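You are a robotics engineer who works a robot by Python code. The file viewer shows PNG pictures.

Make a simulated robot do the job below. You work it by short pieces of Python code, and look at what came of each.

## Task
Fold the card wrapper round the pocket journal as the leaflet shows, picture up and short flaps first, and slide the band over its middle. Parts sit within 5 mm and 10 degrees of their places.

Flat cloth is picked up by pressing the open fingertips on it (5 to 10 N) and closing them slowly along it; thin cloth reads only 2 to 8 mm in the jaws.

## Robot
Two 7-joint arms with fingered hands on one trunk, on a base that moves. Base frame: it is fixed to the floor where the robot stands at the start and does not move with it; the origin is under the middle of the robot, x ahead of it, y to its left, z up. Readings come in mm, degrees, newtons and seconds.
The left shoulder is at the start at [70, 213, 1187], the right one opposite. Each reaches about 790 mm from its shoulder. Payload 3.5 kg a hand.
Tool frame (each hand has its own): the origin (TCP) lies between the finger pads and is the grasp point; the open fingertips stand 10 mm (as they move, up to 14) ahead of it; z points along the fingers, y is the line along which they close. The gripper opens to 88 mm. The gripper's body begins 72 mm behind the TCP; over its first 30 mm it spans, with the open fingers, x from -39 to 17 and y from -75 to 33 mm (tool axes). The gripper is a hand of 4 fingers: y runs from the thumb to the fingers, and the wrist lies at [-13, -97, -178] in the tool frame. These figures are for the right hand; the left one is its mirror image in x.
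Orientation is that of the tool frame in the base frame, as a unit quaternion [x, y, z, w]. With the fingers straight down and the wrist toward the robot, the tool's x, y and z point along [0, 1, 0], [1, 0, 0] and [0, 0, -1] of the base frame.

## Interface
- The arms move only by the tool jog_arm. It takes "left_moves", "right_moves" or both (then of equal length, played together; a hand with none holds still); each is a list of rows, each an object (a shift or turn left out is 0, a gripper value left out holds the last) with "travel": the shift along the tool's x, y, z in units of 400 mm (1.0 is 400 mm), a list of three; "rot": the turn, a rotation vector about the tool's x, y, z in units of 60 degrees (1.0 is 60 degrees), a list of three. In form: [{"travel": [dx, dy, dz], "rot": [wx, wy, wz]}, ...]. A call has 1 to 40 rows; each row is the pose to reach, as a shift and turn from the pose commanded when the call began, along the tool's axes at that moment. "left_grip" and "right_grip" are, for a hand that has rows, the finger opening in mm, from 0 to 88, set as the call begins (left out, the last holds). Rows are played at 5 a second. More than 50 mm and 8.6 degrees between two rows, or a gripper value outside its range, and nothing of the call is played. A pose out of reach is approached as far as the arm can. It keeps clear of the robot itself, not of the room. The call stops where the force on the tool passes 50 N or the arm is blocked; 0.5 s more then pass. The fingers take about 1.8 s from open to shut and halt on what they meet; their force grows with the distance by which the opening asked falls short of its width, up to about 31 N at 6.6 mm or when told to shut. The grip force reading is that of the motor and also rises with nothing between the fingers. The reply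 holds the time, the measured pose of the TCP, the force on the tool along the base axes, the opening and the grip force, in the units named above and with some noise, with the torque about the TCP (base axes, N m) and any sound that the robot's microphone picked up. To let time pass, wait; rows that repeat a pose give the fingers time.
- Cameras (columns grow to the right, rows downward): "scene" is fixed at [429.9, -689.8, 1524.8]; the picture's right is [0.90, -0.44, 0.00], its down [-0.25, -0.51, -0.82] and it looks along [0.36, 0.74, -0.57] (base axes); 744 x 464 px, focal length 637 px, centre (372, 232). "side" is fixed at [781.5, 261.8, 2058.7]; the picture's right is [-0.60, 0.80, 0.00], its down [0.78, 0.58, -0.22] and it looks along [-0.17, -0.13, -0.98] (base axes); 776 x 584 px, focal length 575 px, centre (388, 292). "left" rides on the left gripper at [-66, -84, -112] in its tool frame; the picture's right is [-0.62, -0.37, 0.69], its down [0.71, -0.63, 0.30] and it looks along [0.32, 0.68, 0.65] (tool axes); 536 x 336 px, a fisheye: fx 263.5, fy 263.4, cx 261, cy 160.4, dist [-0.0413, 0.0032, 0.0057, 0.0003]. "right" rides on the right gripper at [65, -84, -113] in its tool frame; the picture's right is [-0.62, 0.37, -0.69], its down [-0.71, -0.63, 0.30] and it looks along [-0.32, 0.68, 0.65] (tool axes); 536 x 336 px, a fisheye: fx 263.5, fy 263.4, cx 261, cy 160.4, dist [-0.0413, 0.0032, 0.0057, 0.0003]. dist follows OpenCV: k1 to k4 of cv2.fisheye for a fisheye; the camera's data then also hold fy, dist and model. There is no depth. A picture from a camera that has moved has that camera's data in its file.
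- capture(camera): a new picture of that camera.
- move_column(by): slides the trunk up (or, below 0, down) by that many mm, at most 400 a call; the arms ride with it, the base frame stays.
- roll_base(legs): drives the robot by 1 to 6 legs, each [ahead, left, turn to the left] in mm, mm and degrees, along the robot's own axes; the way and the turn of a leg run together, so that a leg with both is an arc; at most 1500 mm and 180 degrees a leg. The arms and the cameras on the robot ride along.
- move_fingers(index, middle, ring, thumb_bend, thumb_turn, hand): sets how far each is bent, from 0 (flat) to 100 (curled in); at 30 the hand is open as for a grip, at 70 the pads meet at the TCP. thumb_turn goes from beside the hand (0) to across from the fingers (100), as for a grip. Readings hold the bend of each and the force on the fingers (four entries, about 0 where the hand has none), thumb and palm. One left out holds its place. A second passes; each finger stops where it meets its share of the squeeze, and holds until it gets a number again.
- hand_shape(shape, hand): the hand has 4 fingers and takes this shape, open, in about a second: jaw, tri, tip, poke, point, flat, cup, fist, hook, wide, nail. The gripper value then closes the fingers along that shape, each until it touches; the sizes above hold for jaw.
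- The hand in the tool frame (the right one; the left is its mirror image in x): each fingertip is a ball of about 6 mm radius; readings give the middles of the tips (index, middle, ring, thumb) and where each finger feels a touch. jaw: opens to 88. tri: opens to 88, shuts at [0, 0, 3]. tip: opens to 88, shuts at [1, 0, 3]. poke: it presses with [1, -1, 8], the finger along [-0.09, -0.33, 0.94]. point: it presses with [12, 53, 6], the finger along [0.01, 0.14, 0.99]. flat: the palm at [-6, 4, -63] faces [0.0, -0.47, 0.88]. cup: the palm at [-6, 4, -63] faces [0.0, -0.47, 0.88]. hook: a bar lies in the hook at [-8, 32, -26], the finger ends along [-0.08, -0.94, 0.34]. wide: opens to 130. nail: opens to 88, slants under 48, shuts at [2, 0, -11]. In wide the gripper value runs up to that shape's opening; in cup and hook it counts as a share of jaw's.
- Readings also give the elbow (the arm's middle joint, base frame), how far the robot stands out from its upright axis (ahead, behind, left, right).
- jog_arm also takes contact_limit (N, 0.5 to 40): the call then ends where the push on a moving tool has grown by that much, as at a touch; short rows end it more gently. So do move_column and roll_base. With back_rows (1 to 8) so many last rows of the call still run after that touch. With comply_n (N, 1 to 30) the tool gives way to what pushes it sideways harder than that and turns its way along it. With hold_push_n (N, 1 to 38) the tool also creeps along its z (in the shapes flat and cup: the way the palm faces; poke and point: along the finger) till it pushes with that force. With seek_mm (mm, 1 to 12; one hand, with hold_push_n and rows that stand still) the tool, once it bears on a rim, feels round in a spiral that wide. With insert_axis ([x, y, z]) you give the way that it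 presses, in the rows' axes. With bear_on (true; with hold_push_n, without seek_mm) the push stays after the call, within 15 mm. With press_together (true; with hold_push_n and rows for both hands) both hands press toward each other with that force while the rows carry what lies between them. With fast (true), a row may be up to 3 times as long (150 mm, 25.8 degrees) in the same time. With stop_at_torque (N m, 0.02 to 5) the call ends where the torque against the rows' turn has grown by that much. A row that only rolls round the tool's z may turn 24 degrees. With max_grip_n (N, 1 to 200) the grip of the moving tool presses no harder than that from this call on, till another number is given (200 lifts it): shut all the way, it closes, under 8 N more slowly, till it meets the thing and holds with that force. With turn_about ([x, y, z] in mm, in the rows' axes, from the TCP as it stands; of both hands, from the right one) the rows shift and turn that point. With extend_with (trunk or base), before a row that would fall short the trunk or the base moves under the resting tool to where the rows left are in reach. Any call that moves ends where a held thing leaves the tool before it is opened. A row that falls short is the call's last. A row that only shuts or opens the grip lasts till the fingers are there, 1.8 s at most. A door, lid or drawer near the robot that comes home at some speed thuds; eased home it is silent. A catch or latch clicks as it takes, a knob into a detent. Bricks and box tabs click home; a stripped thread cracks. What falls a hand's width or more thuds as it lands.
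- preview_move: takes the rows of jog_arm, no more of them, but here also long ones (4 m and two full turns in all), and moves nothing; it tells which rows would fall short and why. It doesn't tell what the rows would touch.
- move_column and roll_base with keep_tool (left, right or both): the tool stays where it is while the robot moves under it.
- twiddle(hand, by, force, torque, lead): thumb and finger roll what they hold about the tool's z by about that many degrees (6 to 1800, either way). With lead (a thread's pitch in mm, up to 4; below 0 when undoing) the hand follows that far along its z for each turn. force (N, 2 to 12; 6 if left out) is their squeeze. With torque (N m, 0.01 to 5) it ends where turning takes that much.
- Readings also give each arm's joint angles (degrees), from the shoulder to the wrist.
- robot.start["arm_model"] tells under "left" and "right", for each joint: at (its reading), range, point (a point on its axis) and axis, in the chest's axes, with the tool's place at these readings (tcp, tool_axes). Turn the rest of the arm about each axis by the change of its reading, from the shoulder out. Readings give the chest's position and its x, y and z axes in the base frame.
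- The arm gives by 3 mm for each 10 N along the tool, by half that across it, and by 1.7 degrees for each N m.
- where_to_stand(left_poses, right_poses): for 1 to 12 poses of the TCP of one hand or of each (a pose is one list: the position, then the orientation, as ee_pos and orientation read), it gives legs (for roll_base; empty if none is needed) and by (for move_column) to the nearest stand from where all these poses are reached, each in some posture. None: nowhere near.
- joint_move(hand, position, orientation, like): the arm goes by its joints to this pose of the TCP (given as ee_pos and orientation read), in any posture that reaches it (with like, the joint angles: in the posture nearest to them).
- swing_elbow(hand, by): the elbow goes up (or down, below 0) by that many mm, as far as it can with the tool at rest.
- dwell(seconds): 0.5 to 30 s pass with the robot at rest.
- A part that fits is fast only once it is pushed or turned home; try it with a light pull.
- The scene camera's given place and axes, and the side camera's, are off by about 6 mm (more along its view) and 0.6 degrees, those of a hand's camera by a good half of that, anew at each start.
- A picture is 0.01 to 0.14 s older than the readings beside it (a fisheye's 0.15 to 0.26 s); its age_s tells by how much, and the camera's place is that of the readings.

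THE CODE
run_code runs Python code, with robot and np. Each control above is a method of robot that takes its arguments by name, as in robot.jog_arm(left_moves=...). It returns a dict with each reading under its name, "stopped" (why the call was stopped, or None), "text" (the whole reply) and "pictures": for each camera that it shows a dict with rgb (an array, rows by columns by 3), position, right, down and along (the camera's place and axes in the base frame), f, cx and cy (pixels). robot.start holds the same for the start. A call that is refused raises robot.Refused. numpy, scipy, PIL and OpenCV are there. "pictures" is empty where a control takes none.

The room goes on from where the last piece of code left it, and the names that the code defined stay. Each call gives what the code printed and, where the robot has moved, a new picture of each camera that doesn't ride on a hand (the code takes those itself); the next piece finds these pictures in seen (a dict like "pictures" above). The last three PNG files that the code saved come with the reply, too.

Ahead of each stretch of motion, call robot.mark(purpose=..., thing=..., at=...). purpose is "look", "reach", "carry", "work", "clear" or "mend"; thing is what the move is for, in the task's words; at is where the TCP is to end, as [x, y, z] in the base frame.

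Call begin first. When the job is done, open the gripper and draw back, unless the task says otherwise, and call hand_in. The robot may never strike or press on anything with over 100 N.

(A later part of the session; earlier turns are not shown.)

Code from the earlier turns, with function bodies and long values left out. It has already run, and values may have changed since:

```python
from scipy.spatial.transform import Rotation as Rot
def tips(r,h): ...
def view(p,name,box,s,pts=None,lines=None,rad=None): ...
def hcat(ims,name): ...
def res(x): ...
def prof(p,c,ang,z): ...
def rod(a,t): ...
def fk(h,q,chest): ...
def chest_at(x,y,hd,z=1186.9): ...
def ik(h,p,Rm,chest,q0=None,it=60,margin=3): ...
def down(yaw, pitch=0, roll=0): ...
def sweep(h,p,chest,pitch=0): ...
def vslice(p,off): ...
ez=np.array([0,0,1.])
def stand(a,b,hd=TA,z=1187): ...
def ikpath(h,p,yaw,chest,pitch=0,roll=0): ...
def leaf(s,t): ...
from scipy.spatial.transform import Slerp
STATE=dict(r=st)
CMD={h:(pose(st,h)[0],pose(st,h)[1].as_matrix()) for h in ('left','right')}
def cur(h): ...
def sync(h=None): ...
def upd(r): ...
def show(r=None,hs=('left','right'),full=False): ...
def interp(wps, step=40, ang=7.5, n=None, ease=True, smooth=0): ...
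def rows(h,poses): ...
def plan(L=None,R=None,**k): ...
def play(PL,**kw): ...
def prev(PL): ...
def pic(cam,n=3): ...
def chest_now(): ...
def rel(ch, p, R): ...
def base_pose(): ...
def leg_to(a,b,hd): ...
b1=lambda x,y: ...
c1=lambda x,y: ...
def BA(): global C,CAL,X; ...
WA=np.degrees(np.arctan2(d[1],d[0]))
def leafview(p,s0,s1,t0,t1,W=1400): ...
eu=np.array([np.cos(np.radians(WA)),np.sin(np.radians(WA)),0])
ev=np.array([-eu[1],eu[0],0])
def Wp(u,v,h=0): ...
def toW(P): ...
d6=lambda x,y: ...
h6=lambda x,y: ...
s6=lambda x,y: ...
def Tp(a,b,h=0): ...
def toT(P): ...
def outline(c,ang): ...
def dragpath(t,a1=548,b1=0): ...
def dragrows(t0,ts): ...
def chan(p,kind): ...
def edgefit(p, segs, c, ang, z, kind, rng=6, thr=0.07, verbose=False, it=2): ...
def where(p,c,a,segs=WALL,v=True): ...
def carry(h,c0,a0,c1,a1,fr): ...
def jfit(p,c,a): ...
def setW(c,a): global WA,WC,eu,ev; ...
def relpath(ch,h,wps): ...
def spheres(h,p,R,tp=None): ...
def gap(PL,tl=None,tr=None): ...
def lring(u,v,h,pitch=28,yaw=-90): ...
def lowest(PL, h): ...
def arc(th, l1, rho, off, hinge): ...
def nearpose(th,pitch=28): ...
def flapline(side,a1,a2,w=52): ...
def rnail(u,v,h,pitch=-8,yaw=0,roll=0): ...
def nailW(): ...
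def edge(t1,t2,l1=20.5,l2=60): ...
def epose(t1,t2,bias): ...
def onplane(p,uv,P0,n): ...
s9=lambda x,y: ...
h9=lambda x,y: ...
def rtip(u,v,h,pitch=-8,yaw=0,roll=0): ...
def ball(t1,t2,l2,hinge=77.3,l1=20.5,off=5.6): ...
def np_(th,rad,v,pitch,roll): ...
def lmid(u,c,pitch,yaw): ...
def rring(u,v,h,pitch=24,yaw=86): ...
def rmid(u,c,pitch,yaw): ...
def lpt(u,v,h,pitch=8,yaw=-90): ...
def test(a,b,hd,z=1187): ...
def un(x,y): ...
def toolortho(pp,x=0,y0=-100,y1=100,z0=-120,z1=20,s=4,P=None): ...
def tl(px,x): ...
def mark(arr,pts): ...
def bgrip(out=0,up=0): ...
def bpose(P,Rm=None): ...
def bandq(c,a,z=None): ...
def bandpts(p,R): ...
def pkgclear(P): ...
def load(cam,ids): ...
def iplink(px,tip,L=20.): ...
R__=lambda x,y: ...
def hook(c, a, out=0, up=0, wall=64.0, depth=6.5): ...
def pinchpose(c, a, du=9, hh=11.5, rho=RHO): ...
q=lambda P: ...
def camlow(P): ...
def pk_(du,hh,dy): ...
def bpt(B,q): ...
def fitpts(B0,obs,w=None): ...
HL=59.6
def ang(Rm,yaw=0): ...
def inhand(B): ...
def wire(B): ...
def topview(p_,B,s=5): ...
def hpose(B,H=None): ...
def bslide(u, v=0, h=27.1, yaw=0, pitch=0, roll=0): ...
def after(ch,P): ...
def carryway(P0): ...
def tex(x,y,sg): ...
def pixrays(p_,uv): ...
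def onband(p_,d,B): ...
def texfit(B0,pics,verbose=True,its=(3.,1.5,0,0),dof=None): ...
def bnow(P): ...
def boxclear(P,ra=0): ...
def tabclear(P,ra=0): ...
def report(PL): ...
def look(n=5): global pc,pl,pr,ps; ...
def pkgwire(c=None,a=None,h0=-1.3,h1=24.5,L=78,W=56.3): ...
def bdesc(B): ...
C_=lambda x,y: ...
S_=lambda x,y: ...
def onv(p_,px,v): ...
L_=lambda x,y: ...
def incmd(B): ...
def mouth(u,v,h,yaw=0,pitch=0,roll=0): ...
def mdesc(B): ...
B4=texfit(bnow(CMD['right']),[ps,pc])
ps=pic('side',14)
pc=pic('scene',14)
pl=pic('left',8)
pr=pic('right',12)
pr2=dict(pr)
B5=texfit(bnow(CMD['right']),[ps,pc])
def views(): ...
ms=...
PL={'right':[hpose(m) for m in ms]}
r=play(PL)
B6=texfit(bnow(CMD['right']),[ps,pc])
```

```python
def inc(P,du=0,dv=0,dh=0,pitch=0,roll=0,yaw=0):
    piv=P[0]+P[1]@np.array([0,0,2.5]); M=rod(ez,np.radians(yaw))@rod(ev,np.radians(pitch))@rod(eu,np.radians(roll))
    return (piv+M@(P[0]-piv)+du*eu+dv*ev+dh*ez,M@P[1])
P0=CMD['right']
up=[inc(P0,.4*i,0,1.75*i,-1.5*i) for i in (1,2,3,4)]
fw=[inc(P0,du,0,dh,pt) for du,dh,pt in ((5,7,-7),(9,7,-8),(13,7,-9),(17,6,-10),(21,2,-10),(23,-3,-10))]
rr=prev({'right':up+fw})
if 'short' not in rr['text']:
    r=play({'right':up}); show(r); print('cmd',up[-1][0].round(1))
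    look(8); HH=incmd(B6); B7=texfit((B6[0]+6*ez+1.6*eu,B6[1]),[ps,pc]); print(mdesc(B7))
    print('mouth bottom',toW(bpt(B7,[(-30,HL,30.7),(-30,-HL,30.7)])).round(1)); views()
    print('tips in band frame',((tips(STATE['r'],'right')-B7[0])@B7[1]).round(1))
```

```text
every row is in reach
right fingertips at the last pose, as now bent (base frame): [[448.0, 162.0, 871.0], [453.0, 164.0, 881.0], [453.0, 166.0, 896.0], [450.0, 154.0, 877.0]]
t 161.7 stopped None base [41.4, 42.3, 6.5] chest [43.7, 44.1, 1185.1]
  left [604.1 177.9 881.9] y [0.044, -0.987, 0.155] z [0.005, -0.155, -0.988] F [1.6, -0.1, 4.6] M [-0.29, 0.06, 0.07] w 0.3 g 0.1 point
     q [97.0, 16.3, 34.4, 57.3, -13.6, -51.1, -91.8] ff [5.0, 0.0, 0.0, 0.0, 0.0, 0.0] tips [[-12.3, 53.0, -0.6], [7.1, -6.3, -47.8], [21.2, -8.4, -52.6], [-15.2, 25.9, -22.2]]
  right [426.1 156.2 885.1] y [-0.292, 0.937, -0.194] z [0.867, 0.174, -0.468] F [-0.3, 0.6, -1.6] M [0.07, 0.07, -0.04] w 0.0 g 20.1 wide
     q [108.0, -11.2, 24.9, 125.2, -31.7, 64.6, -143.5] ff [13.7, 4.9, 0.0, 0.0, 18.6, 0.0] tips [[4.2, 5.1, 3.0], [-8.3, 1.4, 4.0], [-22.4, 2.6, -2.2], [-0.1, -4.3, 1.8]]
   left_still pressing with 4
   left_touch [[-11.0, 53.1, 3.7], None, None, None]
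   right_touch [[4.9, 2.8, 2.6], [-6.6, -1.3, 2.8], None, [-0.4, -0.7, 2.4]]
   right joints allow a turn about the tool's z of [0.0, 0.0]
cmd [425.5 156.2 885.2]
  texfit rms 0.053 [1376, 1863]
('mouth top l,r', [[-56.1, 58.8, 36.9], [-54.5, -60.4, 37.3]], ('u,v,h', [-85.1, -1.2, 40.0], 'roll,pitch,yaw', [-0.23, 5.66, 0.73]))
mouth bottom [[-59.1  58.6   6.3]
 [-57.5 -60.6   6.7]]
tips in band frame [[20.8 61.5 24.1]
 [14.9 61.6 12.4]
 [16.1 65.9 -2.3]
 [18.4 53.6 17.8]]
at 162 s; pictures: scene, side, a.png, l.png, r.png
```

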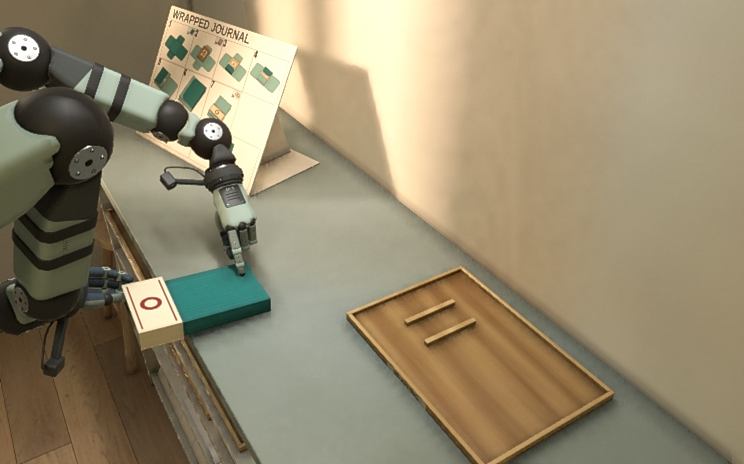

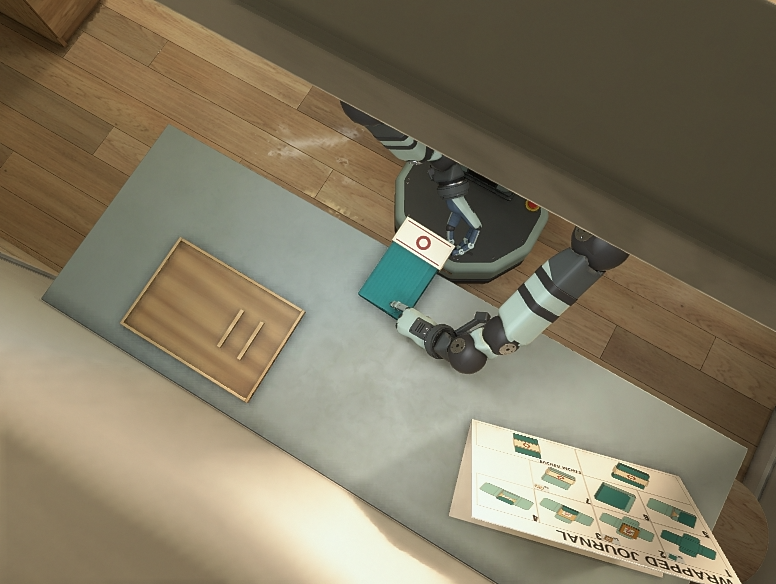

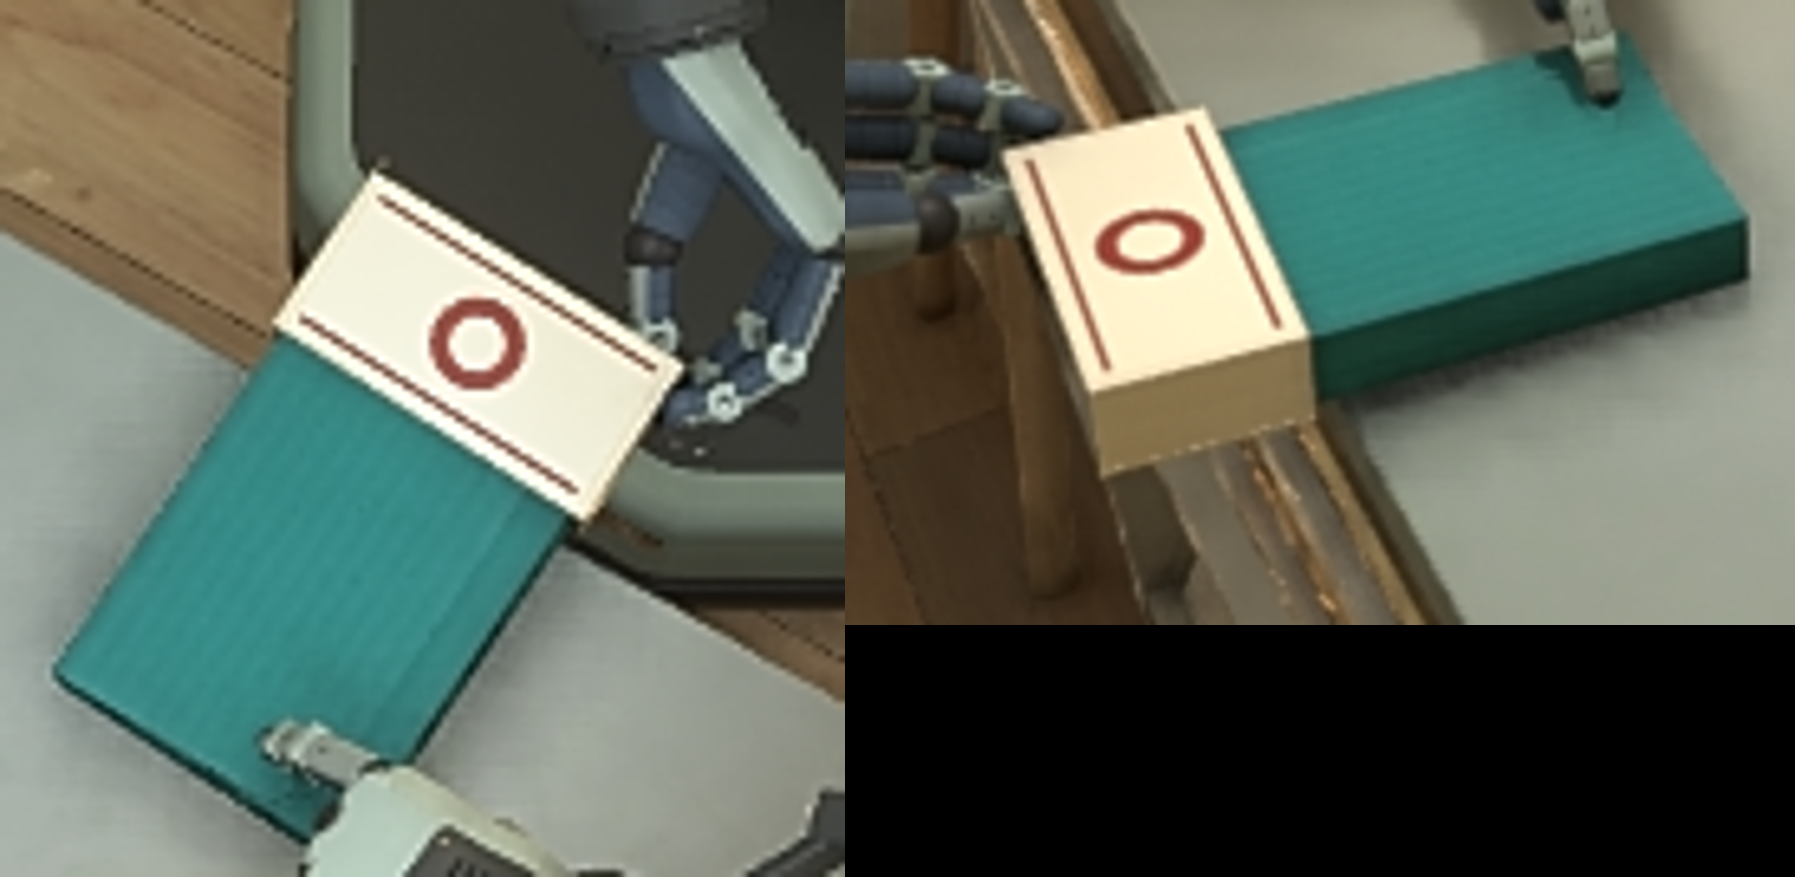

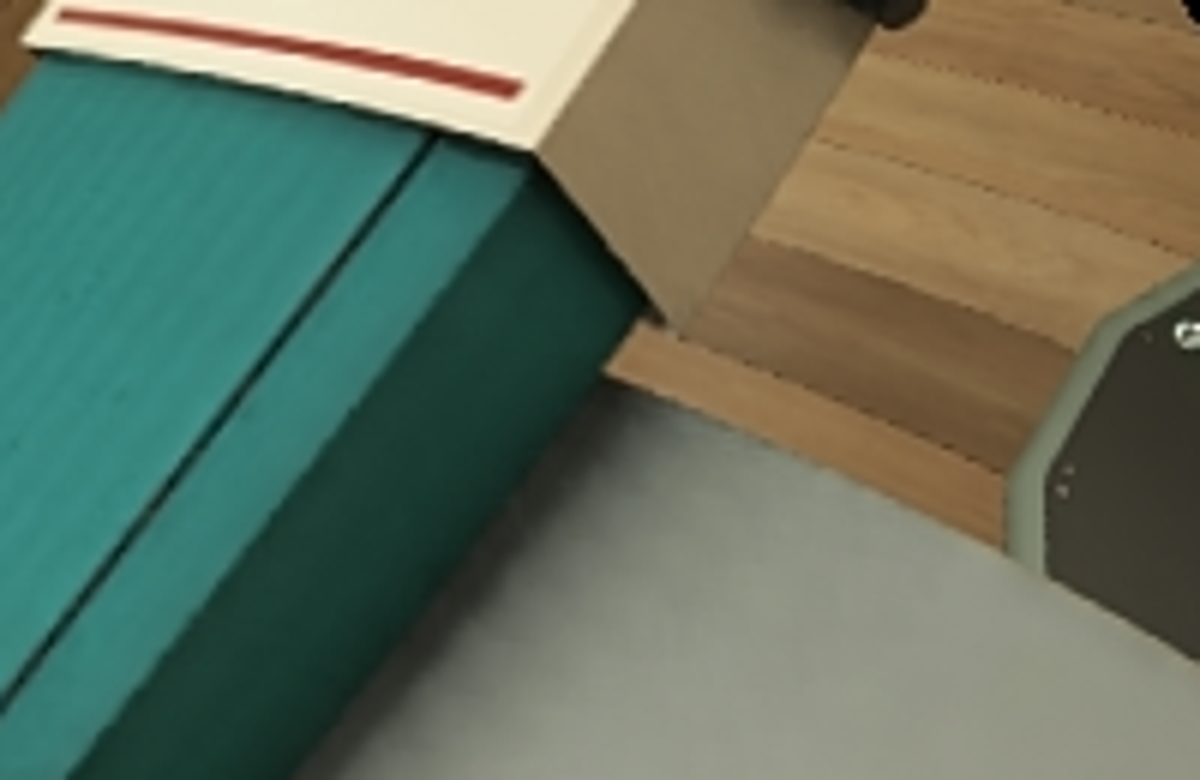

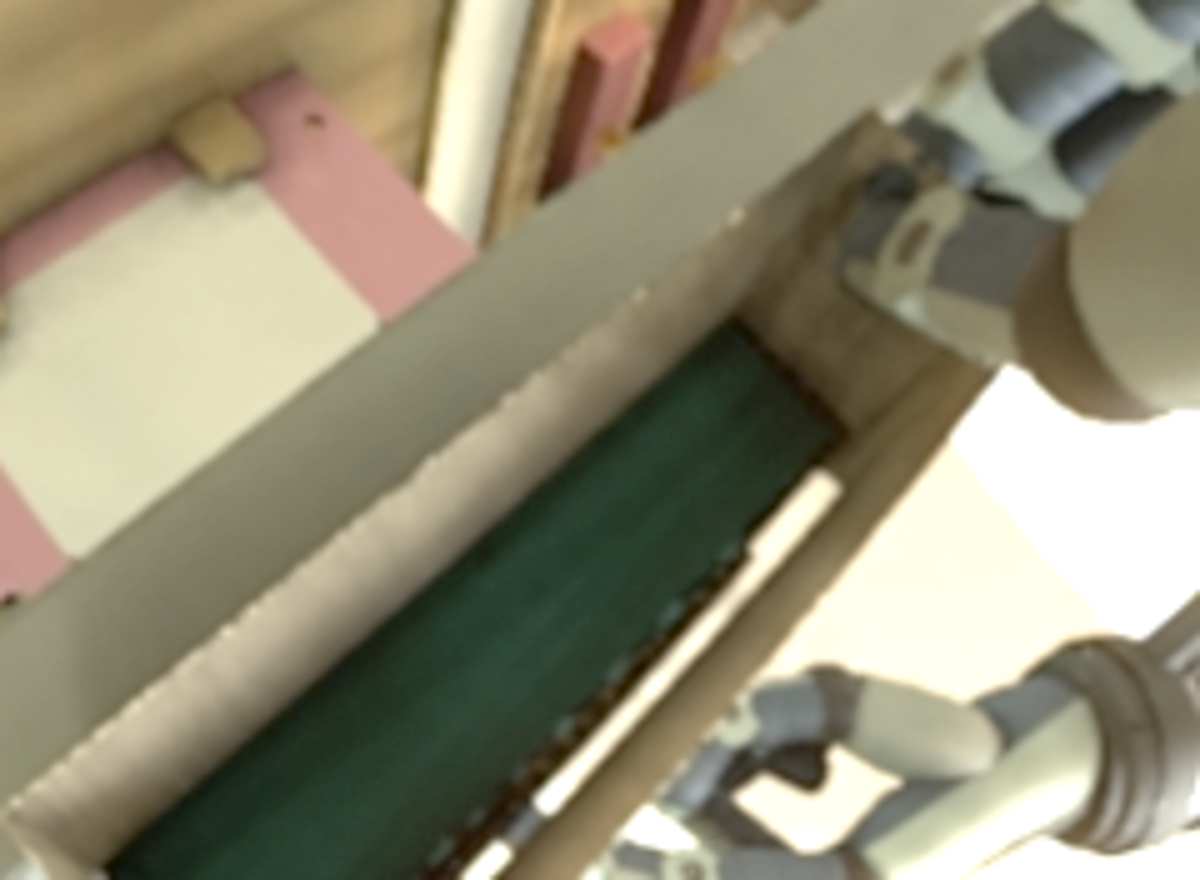

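```python
P0=CMD['right']
fw=[inc(P0,du,0,dh,pt) for du,dh,pt in ((3,-.3,-.4),(7,-1,-.8),(11,-2,-1.2),(15,-3.5,-1.7),(18,-6,-2.3),(20,-9,-3),(20.5,-11.3,-3.6),(20.5,-12.2,-4))]
rr=prev({'right':fw})
if 'short' not in rr['text']:
    r=play({'right':fw},contact_limit=4); show(r); print('cmd',fw[-1][0].round(1))
    look(8); B8=texfit(bslide(-65,-1,29.6,.5,1,0),[ps,pc]); print(mdesc(B8))
    print('mouth bottom',toW(bpt(B8,[(-30,HL,30.7),(-30,-HL,30.7)])).round(1)); views()
    print('tips in band frame',((tips(STATE['r'],'right')-B8[0])@B8[1]).round(1))
```

```text
every row is in reach
right fingertips at the last pose, as now bent (base frame): [[447.0, 162.0, 868.0], [452.0, 163.0, 879.0], [452.0, 166.0, 894.0], [450.0, 154.0, 874.0]]
t 163.8 stopped None base [41.4, 42.3, 6.5] chest [43.9, 43.8, 1185.1]
  left [604.7 177.2 881.4] y [0.04, -0.988, 0.152] z [0.003, -0.152, -0.988] F [0.5, 0.0, 4.4] M [-0.23, 0.03, 0.03] w 0.3 g 0.1 point
     q [97.2, 16.2, 34.3, 57.5, -13.5, -51.0, -91.8] ff [3.6, 0.0, 0.0, 0.0, 0.0, 0.1] tips [[-12.2, 52.4, 0.5], [7.1, -6.3, -47.8], [21.2, -8.4, -52.6], [-15.2, 25.9, -22.2]]
  right [446.3 157.3 874.5] y [-0.275, 0.937, -0.216] z [0.897, 0.17, -0.408] F [-0.8, -0.4, -0.1] M [0.07, 0.03, -0.01] w 0.0 g 19.7 wide
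     q [105.7, -15.7, 18.6, 120.0, -40.2, 65.9, -147.5] ff [13.3, 4.9, 0.0, 0.0, 18.5, 0.0] tips [[4.2, 5.1, 3.0], [-7.8, 2.2, 2.9], [-22.4, 2.6, -2.2], [-0.1, -4.3, 1.8]]
   left_still pressing with 4
   left_touch [[-12.3, 50.9, 3.8], None, None, None]
   right_touch [[4.8, 2.8, 3.1], [-6.8, -0.7, 3.0], None, [-1.1, -0.6, 2.6]]
   right joints allow a turn about the tool's z of [0.0, 0.0]
cmd [445.9 157.  872.9]
  texfit rms 0.054 [1337, 1840]
('mouth top l,r', [[-36.8, 58.4, 30.1], [-36.9, -60.8, 30.6]], ('u,v,h', [-66.9, -1.2, 30.4], 'roll,pitch,yaw', [-0.26, 0.14, -0.05]))
mouth bottom [[-36.9  58.2  -0.6]
 [-37.  -61.   -0.1]]
tips in band frame [[21.5 61.4 22.9]
 [16.6 62.1 11.6]
 [16.1 66.  -3.4]
 [18.8 53.5 16.6]]
at 164 s; pictures: scene, side, a.png, l.png, r.png
```

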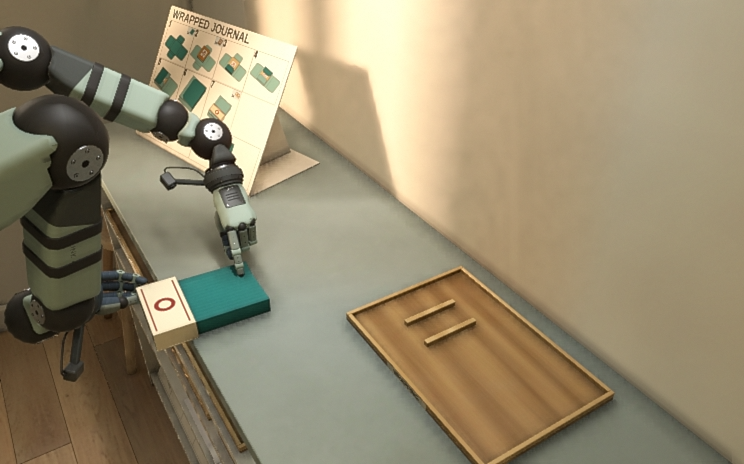

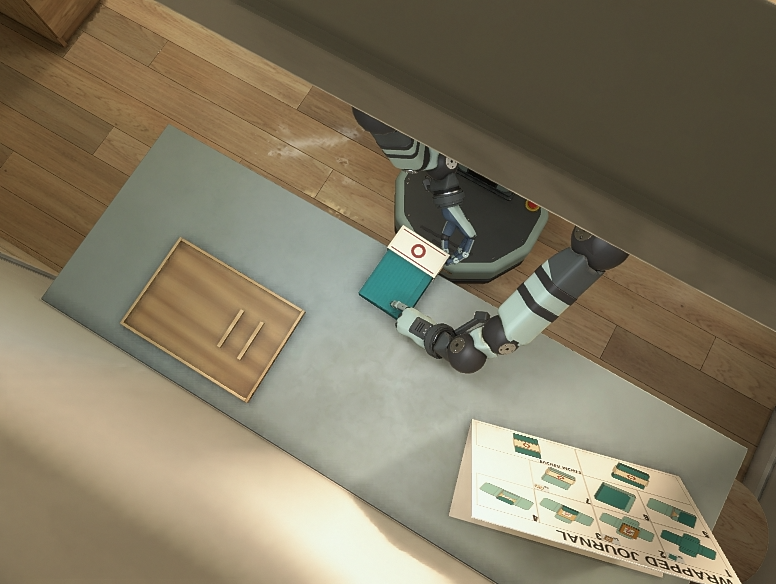

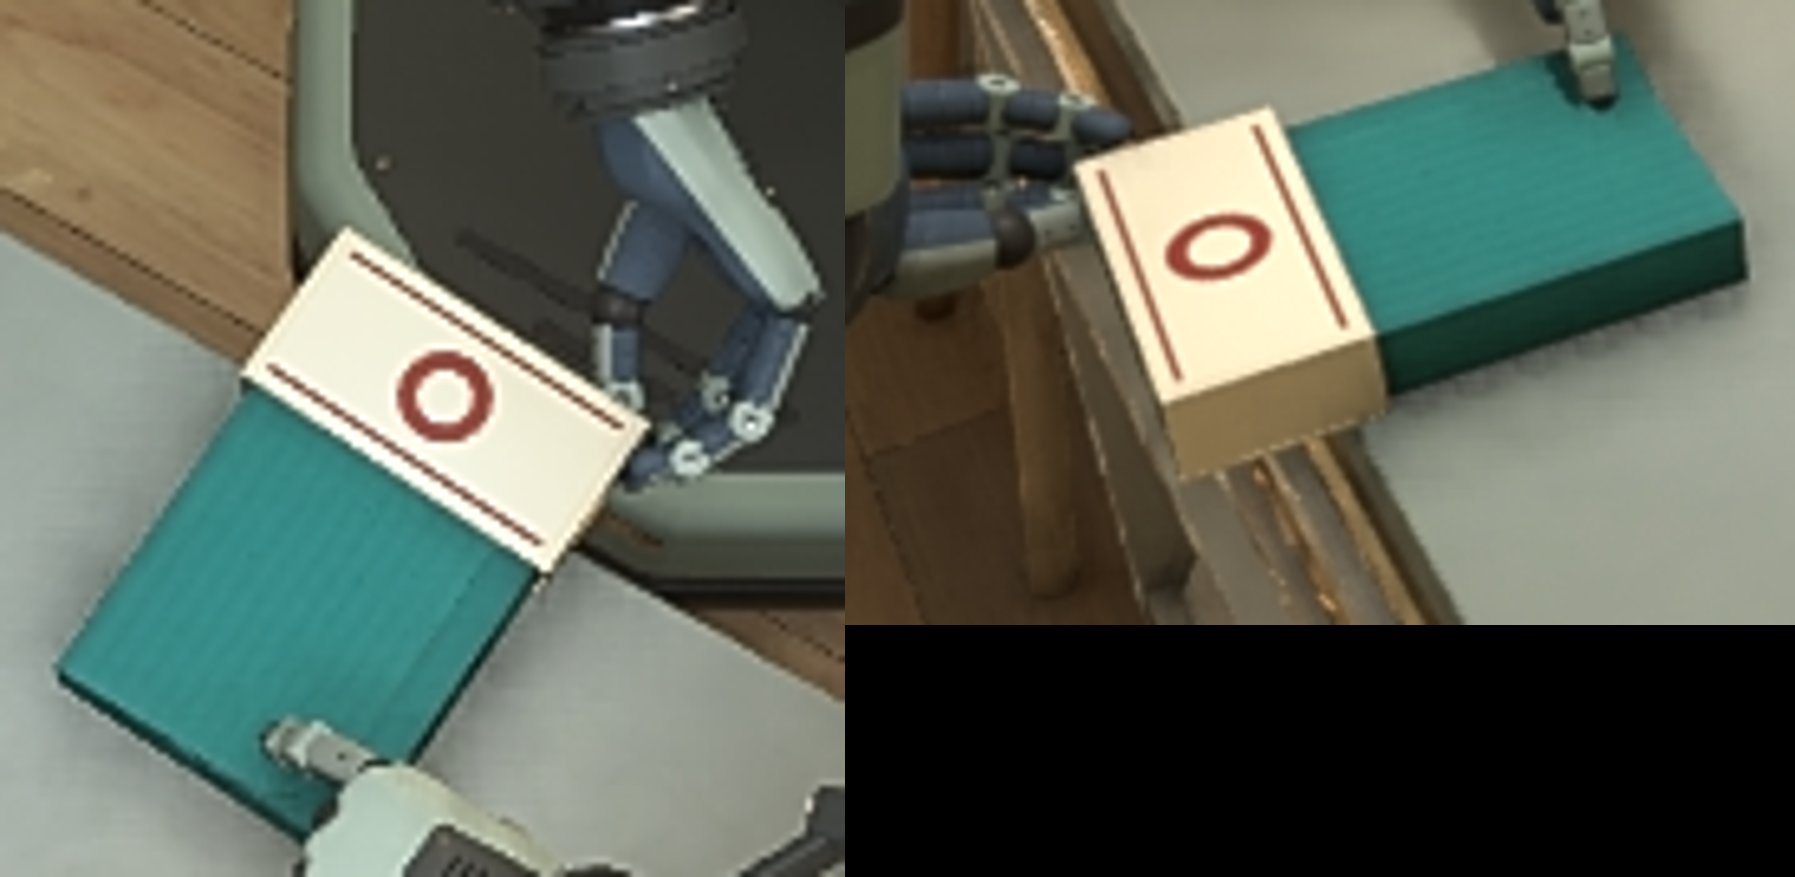

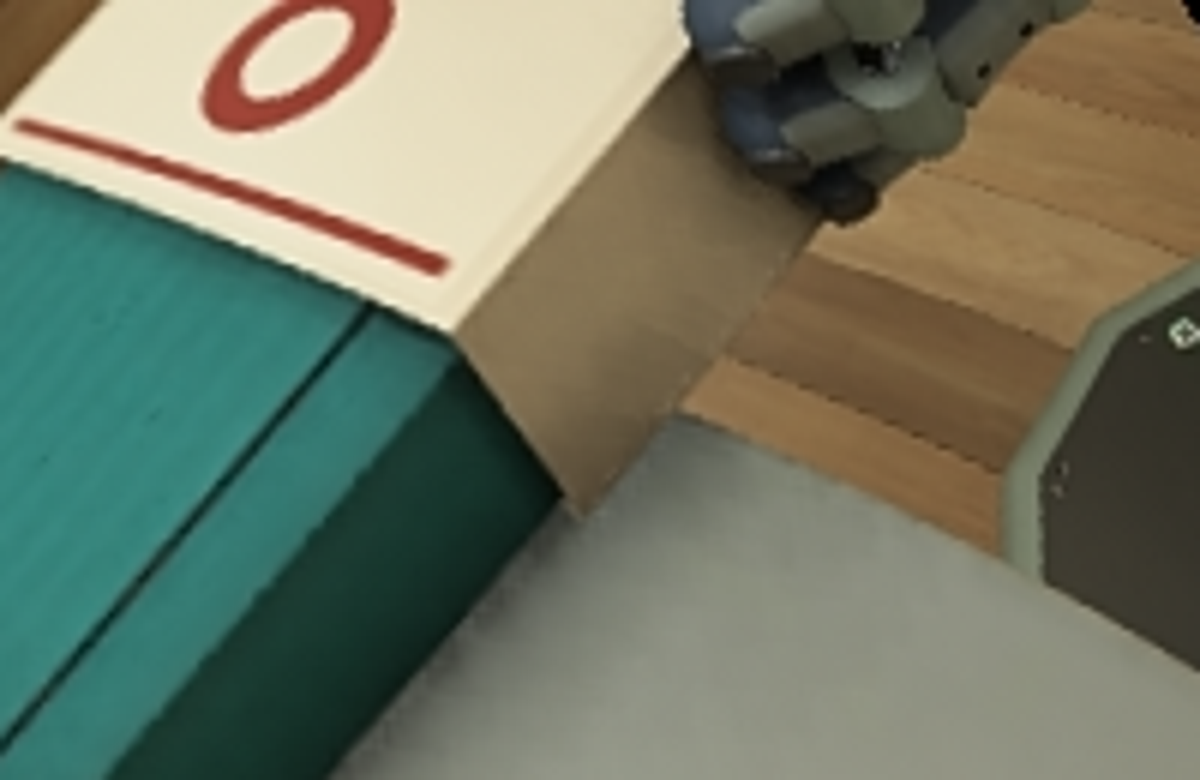

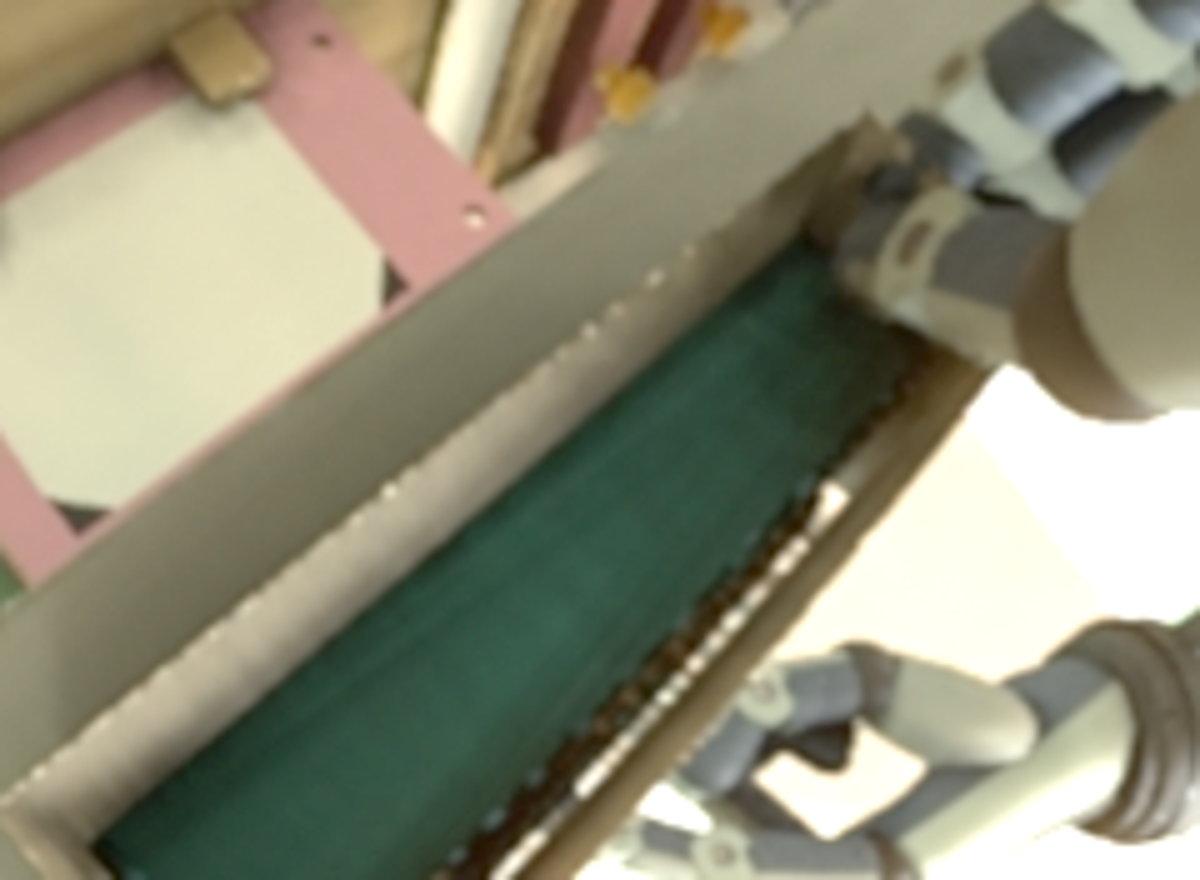

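```python
P0=CMD['right']
out=[P0,inc(P0,-4,0,0,0),inc(P0,-10,0,0,1),inc(P0,-17,-1,.5,3),inc(P0,-23,-4,3,6)]
def pushpose(u,v,h,tp=((4.8,36,3.),(0,-36.5,2.))  ,rho=50):
    # index and thumb tips level and square, their middle at (u,v,h)
    a,b=np.array(tp[0],float),np.array(tp[1],float); R0_=down(WA+90,0,-rho); d=R0_@(a-b); d/=np.linalg.norm(d)
    ax=np.cross(d,ev); M=Rot.from_rotvec(ax/np.linalg.norm(ax)*np.arcsin(np.linalg.norm(ax))).as_matrix(); Rm=M@R0_
    return (Wp(u,v,h)-Rm@((a+b)/2),Rm)
nxt=interp([out[-1],pushpose(-112,15,27),pushpose(-108,0,32)],n=6)+[pushpose(u,0,32) for u in (-90,-60,-35,10)]
rr=prev({'right':out+nxt})
if 'short' not in rr['text']:
    robot.mark(purpose='work',thing='card wrapper',at=cur('left')[0].tolist())
    r=upd(robot.jog_arm(left_moves=[dict(travel=[0,0,0],rot=[0,0,0])]*4,hold_push_n=9,bear_on=True)); sync('left'); show(r,('left',))
    robot.mark(purpose='reach',thing='band',at=pushpose(-104,0,32)[0].round().tolist())
    r=play({'right':out},right_grip=10); show(r)
    look(6); B9=texfit(B8,[ps,pc]); print(mdesc(B9)); print('tips',toW(tips(r,'right')).round(1))
    hcat([view(ps,None,(350,190,480,325),6.5),view(pc,None,(90,255,280,380),5)],'a.png')
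```

```text
every row is in reach
right fingertips at the last pose, as now bent (base frame): [[547.0, 112.0, 893.0], [555.0, 108.0, 902.0], [560.0, 107.0, 916.0], [549.0, 102.0, 896.0]]
t 164.8 stopped None base [41.4, 42.4, 6.5] chest [43.4, 44.2, 1185.9]
  left [604.1 177.8 880.1] y [0.04, -0.986, 0.159] z [0.007, -0.159, -0.987] F [-0.6, 2.5, 8.9] M [-0.49, 0.11, -0.08] w 0.3 g 0.0 point
     q [96.4, 16.2, 34.6, 56.7, -14.0, -51.4, -91.9] ff [9.3, 0.0, 0.0, 0.1, 0.0, 0.1] tips [[-12.3, 52.7, 0.1], [7.1, -6.3, -47.8], [21.2, -8.4, -52.6], [-15.2, 25.9, -22.2]]
   left_mean force [0.57, 1.34, 6.55]
   left_still pressing with 9
   left_touch [[-13.2, 54.0, 2.7], None, None, None]
   right_mean force [0.19, -0.98, -1.26]
   right_touch [[4.7, 2.6, 3.3], [-6.7, -1.4, 3.0], None, [-0.9, -0.9, 2.5]]
   left joints allow a turn about the tool's z of [30.0, -170.0]
t 167.3 stopped None base [41.4, 42.3, 6.5] chest [43.2, 44.2, 1185.8]
  left [604.  177.4 879.6] y [0.038, -0.986, 0.159] z [0.007, -0.159, -0.987] F [-0.6, 1.5, 8.2] M [-0.45, 0.1, -0.04] w 80.5 g 0.0 point
     q [96.3, 16.2, 34.7, 56.5, -14.0, -51.5, -91.9] ff [8.2, 0.0, 0.0, 0.0, 0.0, 0.0] tips [[-12.3, 53.2, -1.2], [7.1, -6.3, -47.8], [21.2, -8.4, -52.6], [-15.2, 25.9, -22.2]]
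  right [424.  154.1 876.2] y [-0.295, 0.936, -0.193] z [0.851, 0.166, -0.498] F [-0.1, 0.0, -0.3] M [0.03, 0.06, 0.01] w 10.6 g 0.0 wide
     q [107.1, -10.3, 25.2, 124.6, -29.2, 62.9, -141.1] ff [0.0, 0.0, 0.0, 0.0, 0.1, 0.0] tips [[5.5, 10.8, 2.1], [-9.2, 10.8, 4.8], [-23.0, 11.2, 0.0], [0.1, -12.0, 2.2]]
   left_still pressing with 9
   left_touch [[-13.4, 54.0, 3.7], None, None, None]
   right joints allow a turn about the tool's z of [0.0, 0.0]
  texfit rms 0.053 [1338, 1843]
('mouth top l,r', [[-36.8, 58.3, 30.1], [-37.0, -60.9, 30.6]], ('u,v,h', [-66.9, -1.3, 30.3], 'roll,pitch,yaw', [-0.27, -0.04, -0.09]))
tips [[-114.2   62.7    7.2]
 [-105.3   67.4   18.3]
 [-103.3   71.2   32.3]
 [-105.8   42.7   16.1]]
at 167 s; pictures: scene, side, a.png
```

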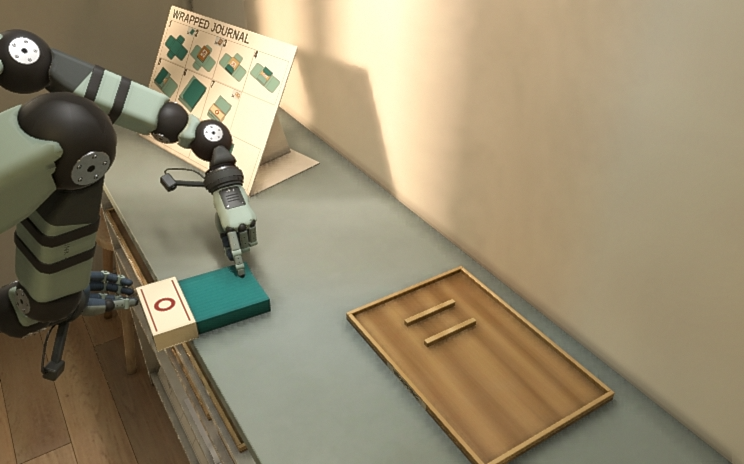

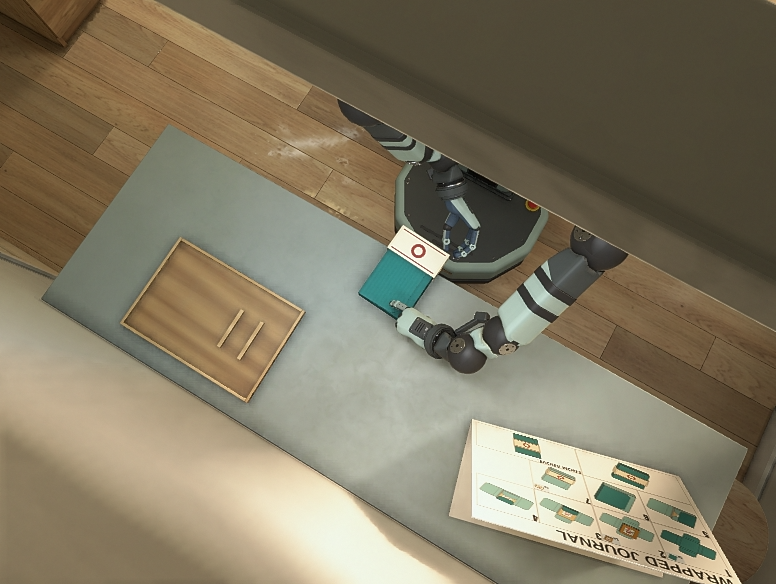

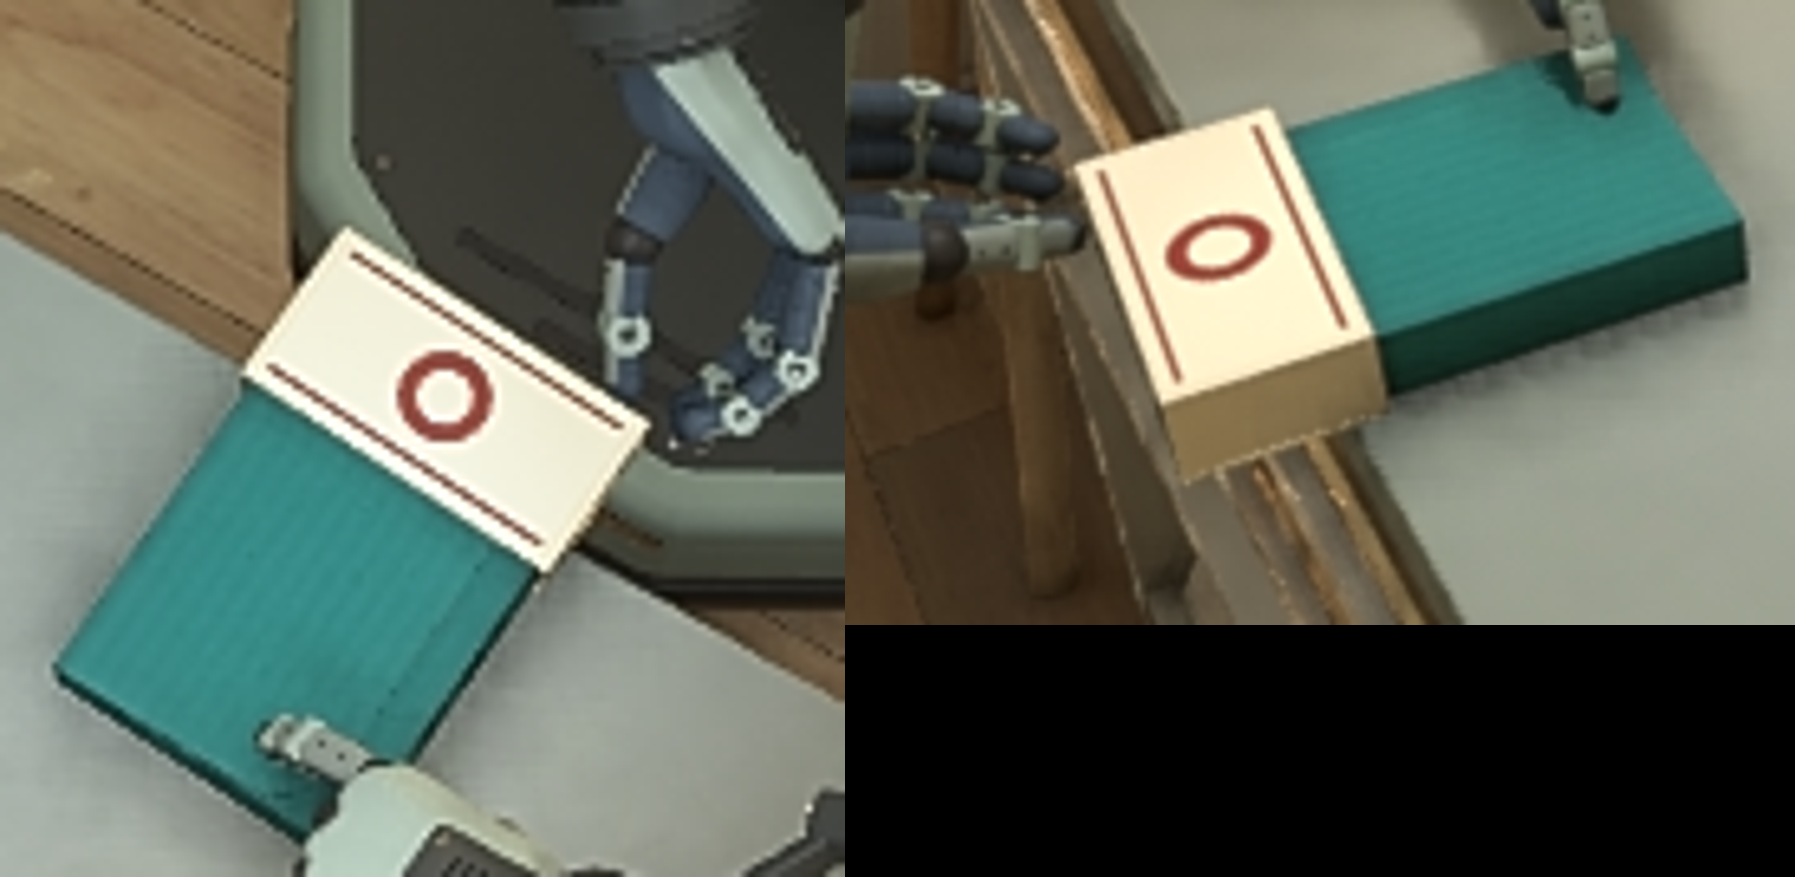

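```python
P0=CMD['right']
tgt=pushpose(-108,0,32); midp=pushpose(-113,22,26,rho=54)
midp=(midp[0],Slerp([0,1],Rot.from_matrix([P0[1],tgt[1]]))(.7).as_matrix())
PL=plan(R=[midp,pushpose(-111,3,31.5),tgt],n=8,smooth=1)
def simt(P,w): 
    y=w/2+6; return toW(P[0]+np.array([[5,y,3],[-9,y,3.5],[-23,y,0],[0,-y,2.]])@P[1].T)
allp=[P0]+PL['right']
for i,P in enumerate(allp):
    cl=[]
    for w in (min(60,10+14*i),min(60,10+14*(i+1.3))):
        t=simt(P,w); d=np.stack([np.maximum(-96.9-t[:,0],0),np.maximum(np.abs(t[:,1]+1.3)-59.6,0),np.maximum(t[:,2]-30.3,0)],1); cl.append((np.linalg.norm(d,axis=1)-6).round().tolist())
    print(i,cl)
rr=prev({'right':PL['right']+[pushpose(u,0,32) for u in (-80,-55,-35,10)]})
```

```text
0 [[11.0, 7.0, 7.0, 4.0], [17.0, 14.0, 16.0, 2.0]]
1 [[14.0, 9.0, 10.0, 3.0], [20.0, 17.0, 18.0, 1.0]]
2 [[16.0, 11.0, 11.0, 3.0], [22.0, 18.0, 19.0, 1.0]]
3 [[17.0, 11.0, 12.0, 3.0], [19.0, 14.0, 15.0, 2.0]]
4 [[16.0, 9.0, 11.0, 4.0], [16.0, 9.0, 11.0, 4.0]]
5 [[13.0, 5.0, 11.0, 6.0], [13.0, 5.0, 11.0, 6.0]]
6 [[11.0, 5.0, 14.0, 7.0], [11.0, 5.0, 14.0, 7.0]]
7 [[8.0, 5.0, 17.0, 7.0], [8.0, 5.0, 17.0, 7.0]]
8 [[5.0, 6.0, 19.0, 5.0], [5.0, 6.0, 19.0, 5.0]]
every row is in reach
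right fingertips at the last pose, as now bent (base frame): [[546.0, 118.0, 893.0], [556.0, 117.0, 903.0], [562.0, 116.0, 916.0], [549.0, 94.0, 896.0]]
at 167 s; pictures: scene, side
```

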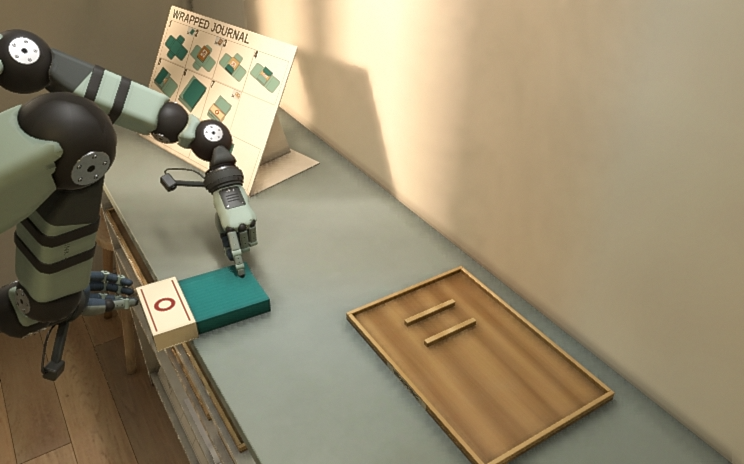

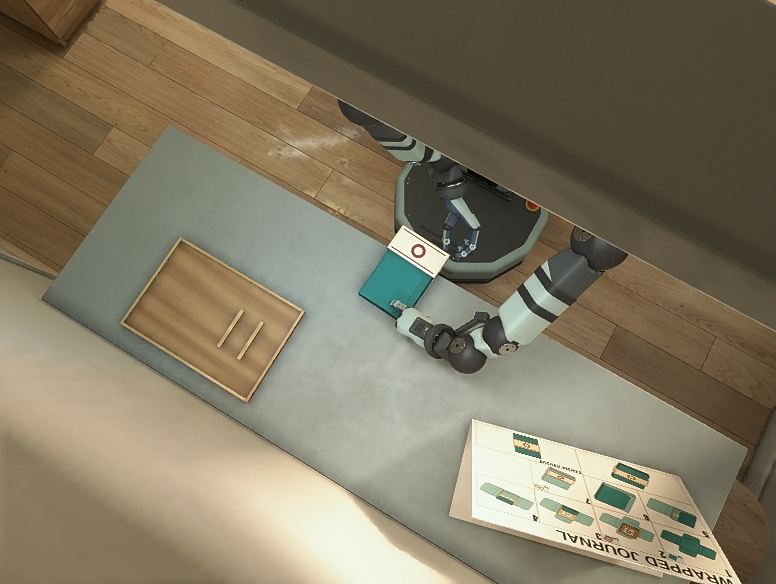

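```python
PL={'right':[(p_-k*eu,R_) for (p_,R_),k in zip(PL['right'],(2,3,3,3,2,1,.5,0))]}
rr=prev(PL)
if 'short' not in rr['text']:
    r=play(PL,right_grip=60); show(r); T=tips(r,'right'); print('tips',toW(T).round(1))
    look(8); B9=texfit(B8,[ps,pc]); print(mdesc(B9))
    hcat([view(ps,None,(350,190,480,325),6.5,pts=T,rad=6),view(pc,None,(90,255,280,380),5,pts=T,rad=6)],'a.png')
    view(pr,'r.png',(60,60,380,336),3.5,pts=T,rad=6,lines=wire(B9))
    view(pl,'l.png',(280,0,500,150),5,pts=T,rad=6,lines=wire(B9))
```

```text
every row is in reach
right fingertips at the last pose, as now bent (base frame): [[429.0, 112.0, 893.0], [438.0, 112.0, 903.0], [444.0, 111.0, 916.0], [431.0, 89.0, 896.0]]
t 169.4 stopped None base [41.4, 42.3, 6.5] chest [42.0, 43.1, 1186.6]
  left [604.  175.3 879.7] y [0.038, -0.986, 0.161] z [0.005, -0.161, -0.987] F [-0.6, 1.3, 9.1] M [-0.46, 0.08, 0.0] w 0.1 g 0.0 point
     q [95.9, 16.1, 34.8, 56.3, -14.2, -51.5, -92.0] ff [8.9, 0.0, 0.1, 0.0, 0.0, 0.0] tips [[-11.8, 52.6, -0.1], [7.1, -6.3, -47.8], [21.2, -8.4, -52.6], [-15.2, 25.9, -22.2]]
  right [431.1 100.5 900.9] y [-0.011, 0.998, 0.057] z [0.761, 0.045, -0.647] F [0.5, 0.8, 0.0] M [-0.04, 0.01, -0.01] w 58.1 g 0.0 wide
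     q [106.2, -5.4, 14.9, 132.5, -61.6, 67.6, -147.4] ff [0.0, 0.0, 0.0, 0.1, 0.0, 0.1] tips [[5.0, 36.1, 3.5], [-9.7, 35.6, 3.9], [-23.0, 36.3, -0.3], [0.0, -35.1, 2.1]]
   left_still pressing with 9
   left_touch [[-12.7, 54.8, 4.0], None, None, None]
   right joints allow a turn about the tool's z of [0.0, 0.0]
tips [[-105.4   36.4   35.7]
 [ -95.6   34.9   46.6]
 [ -90.1   34.7   59.4]
 [-105.4  -35.    36.3]]
  texfit rms 0.059 [1336, 1844]
('mouth top l,r', [[-36.8, 58.3, 30.1], [-37.0, -60.9, 30.6]], ('u,v,h', [-66.9, -1.3, 30.3], 'roll,pitch,yaw', [-0.22, -0.02, -0.07]))
at 169 s; pictures: scene, side, a.png, r.png, l.png
```

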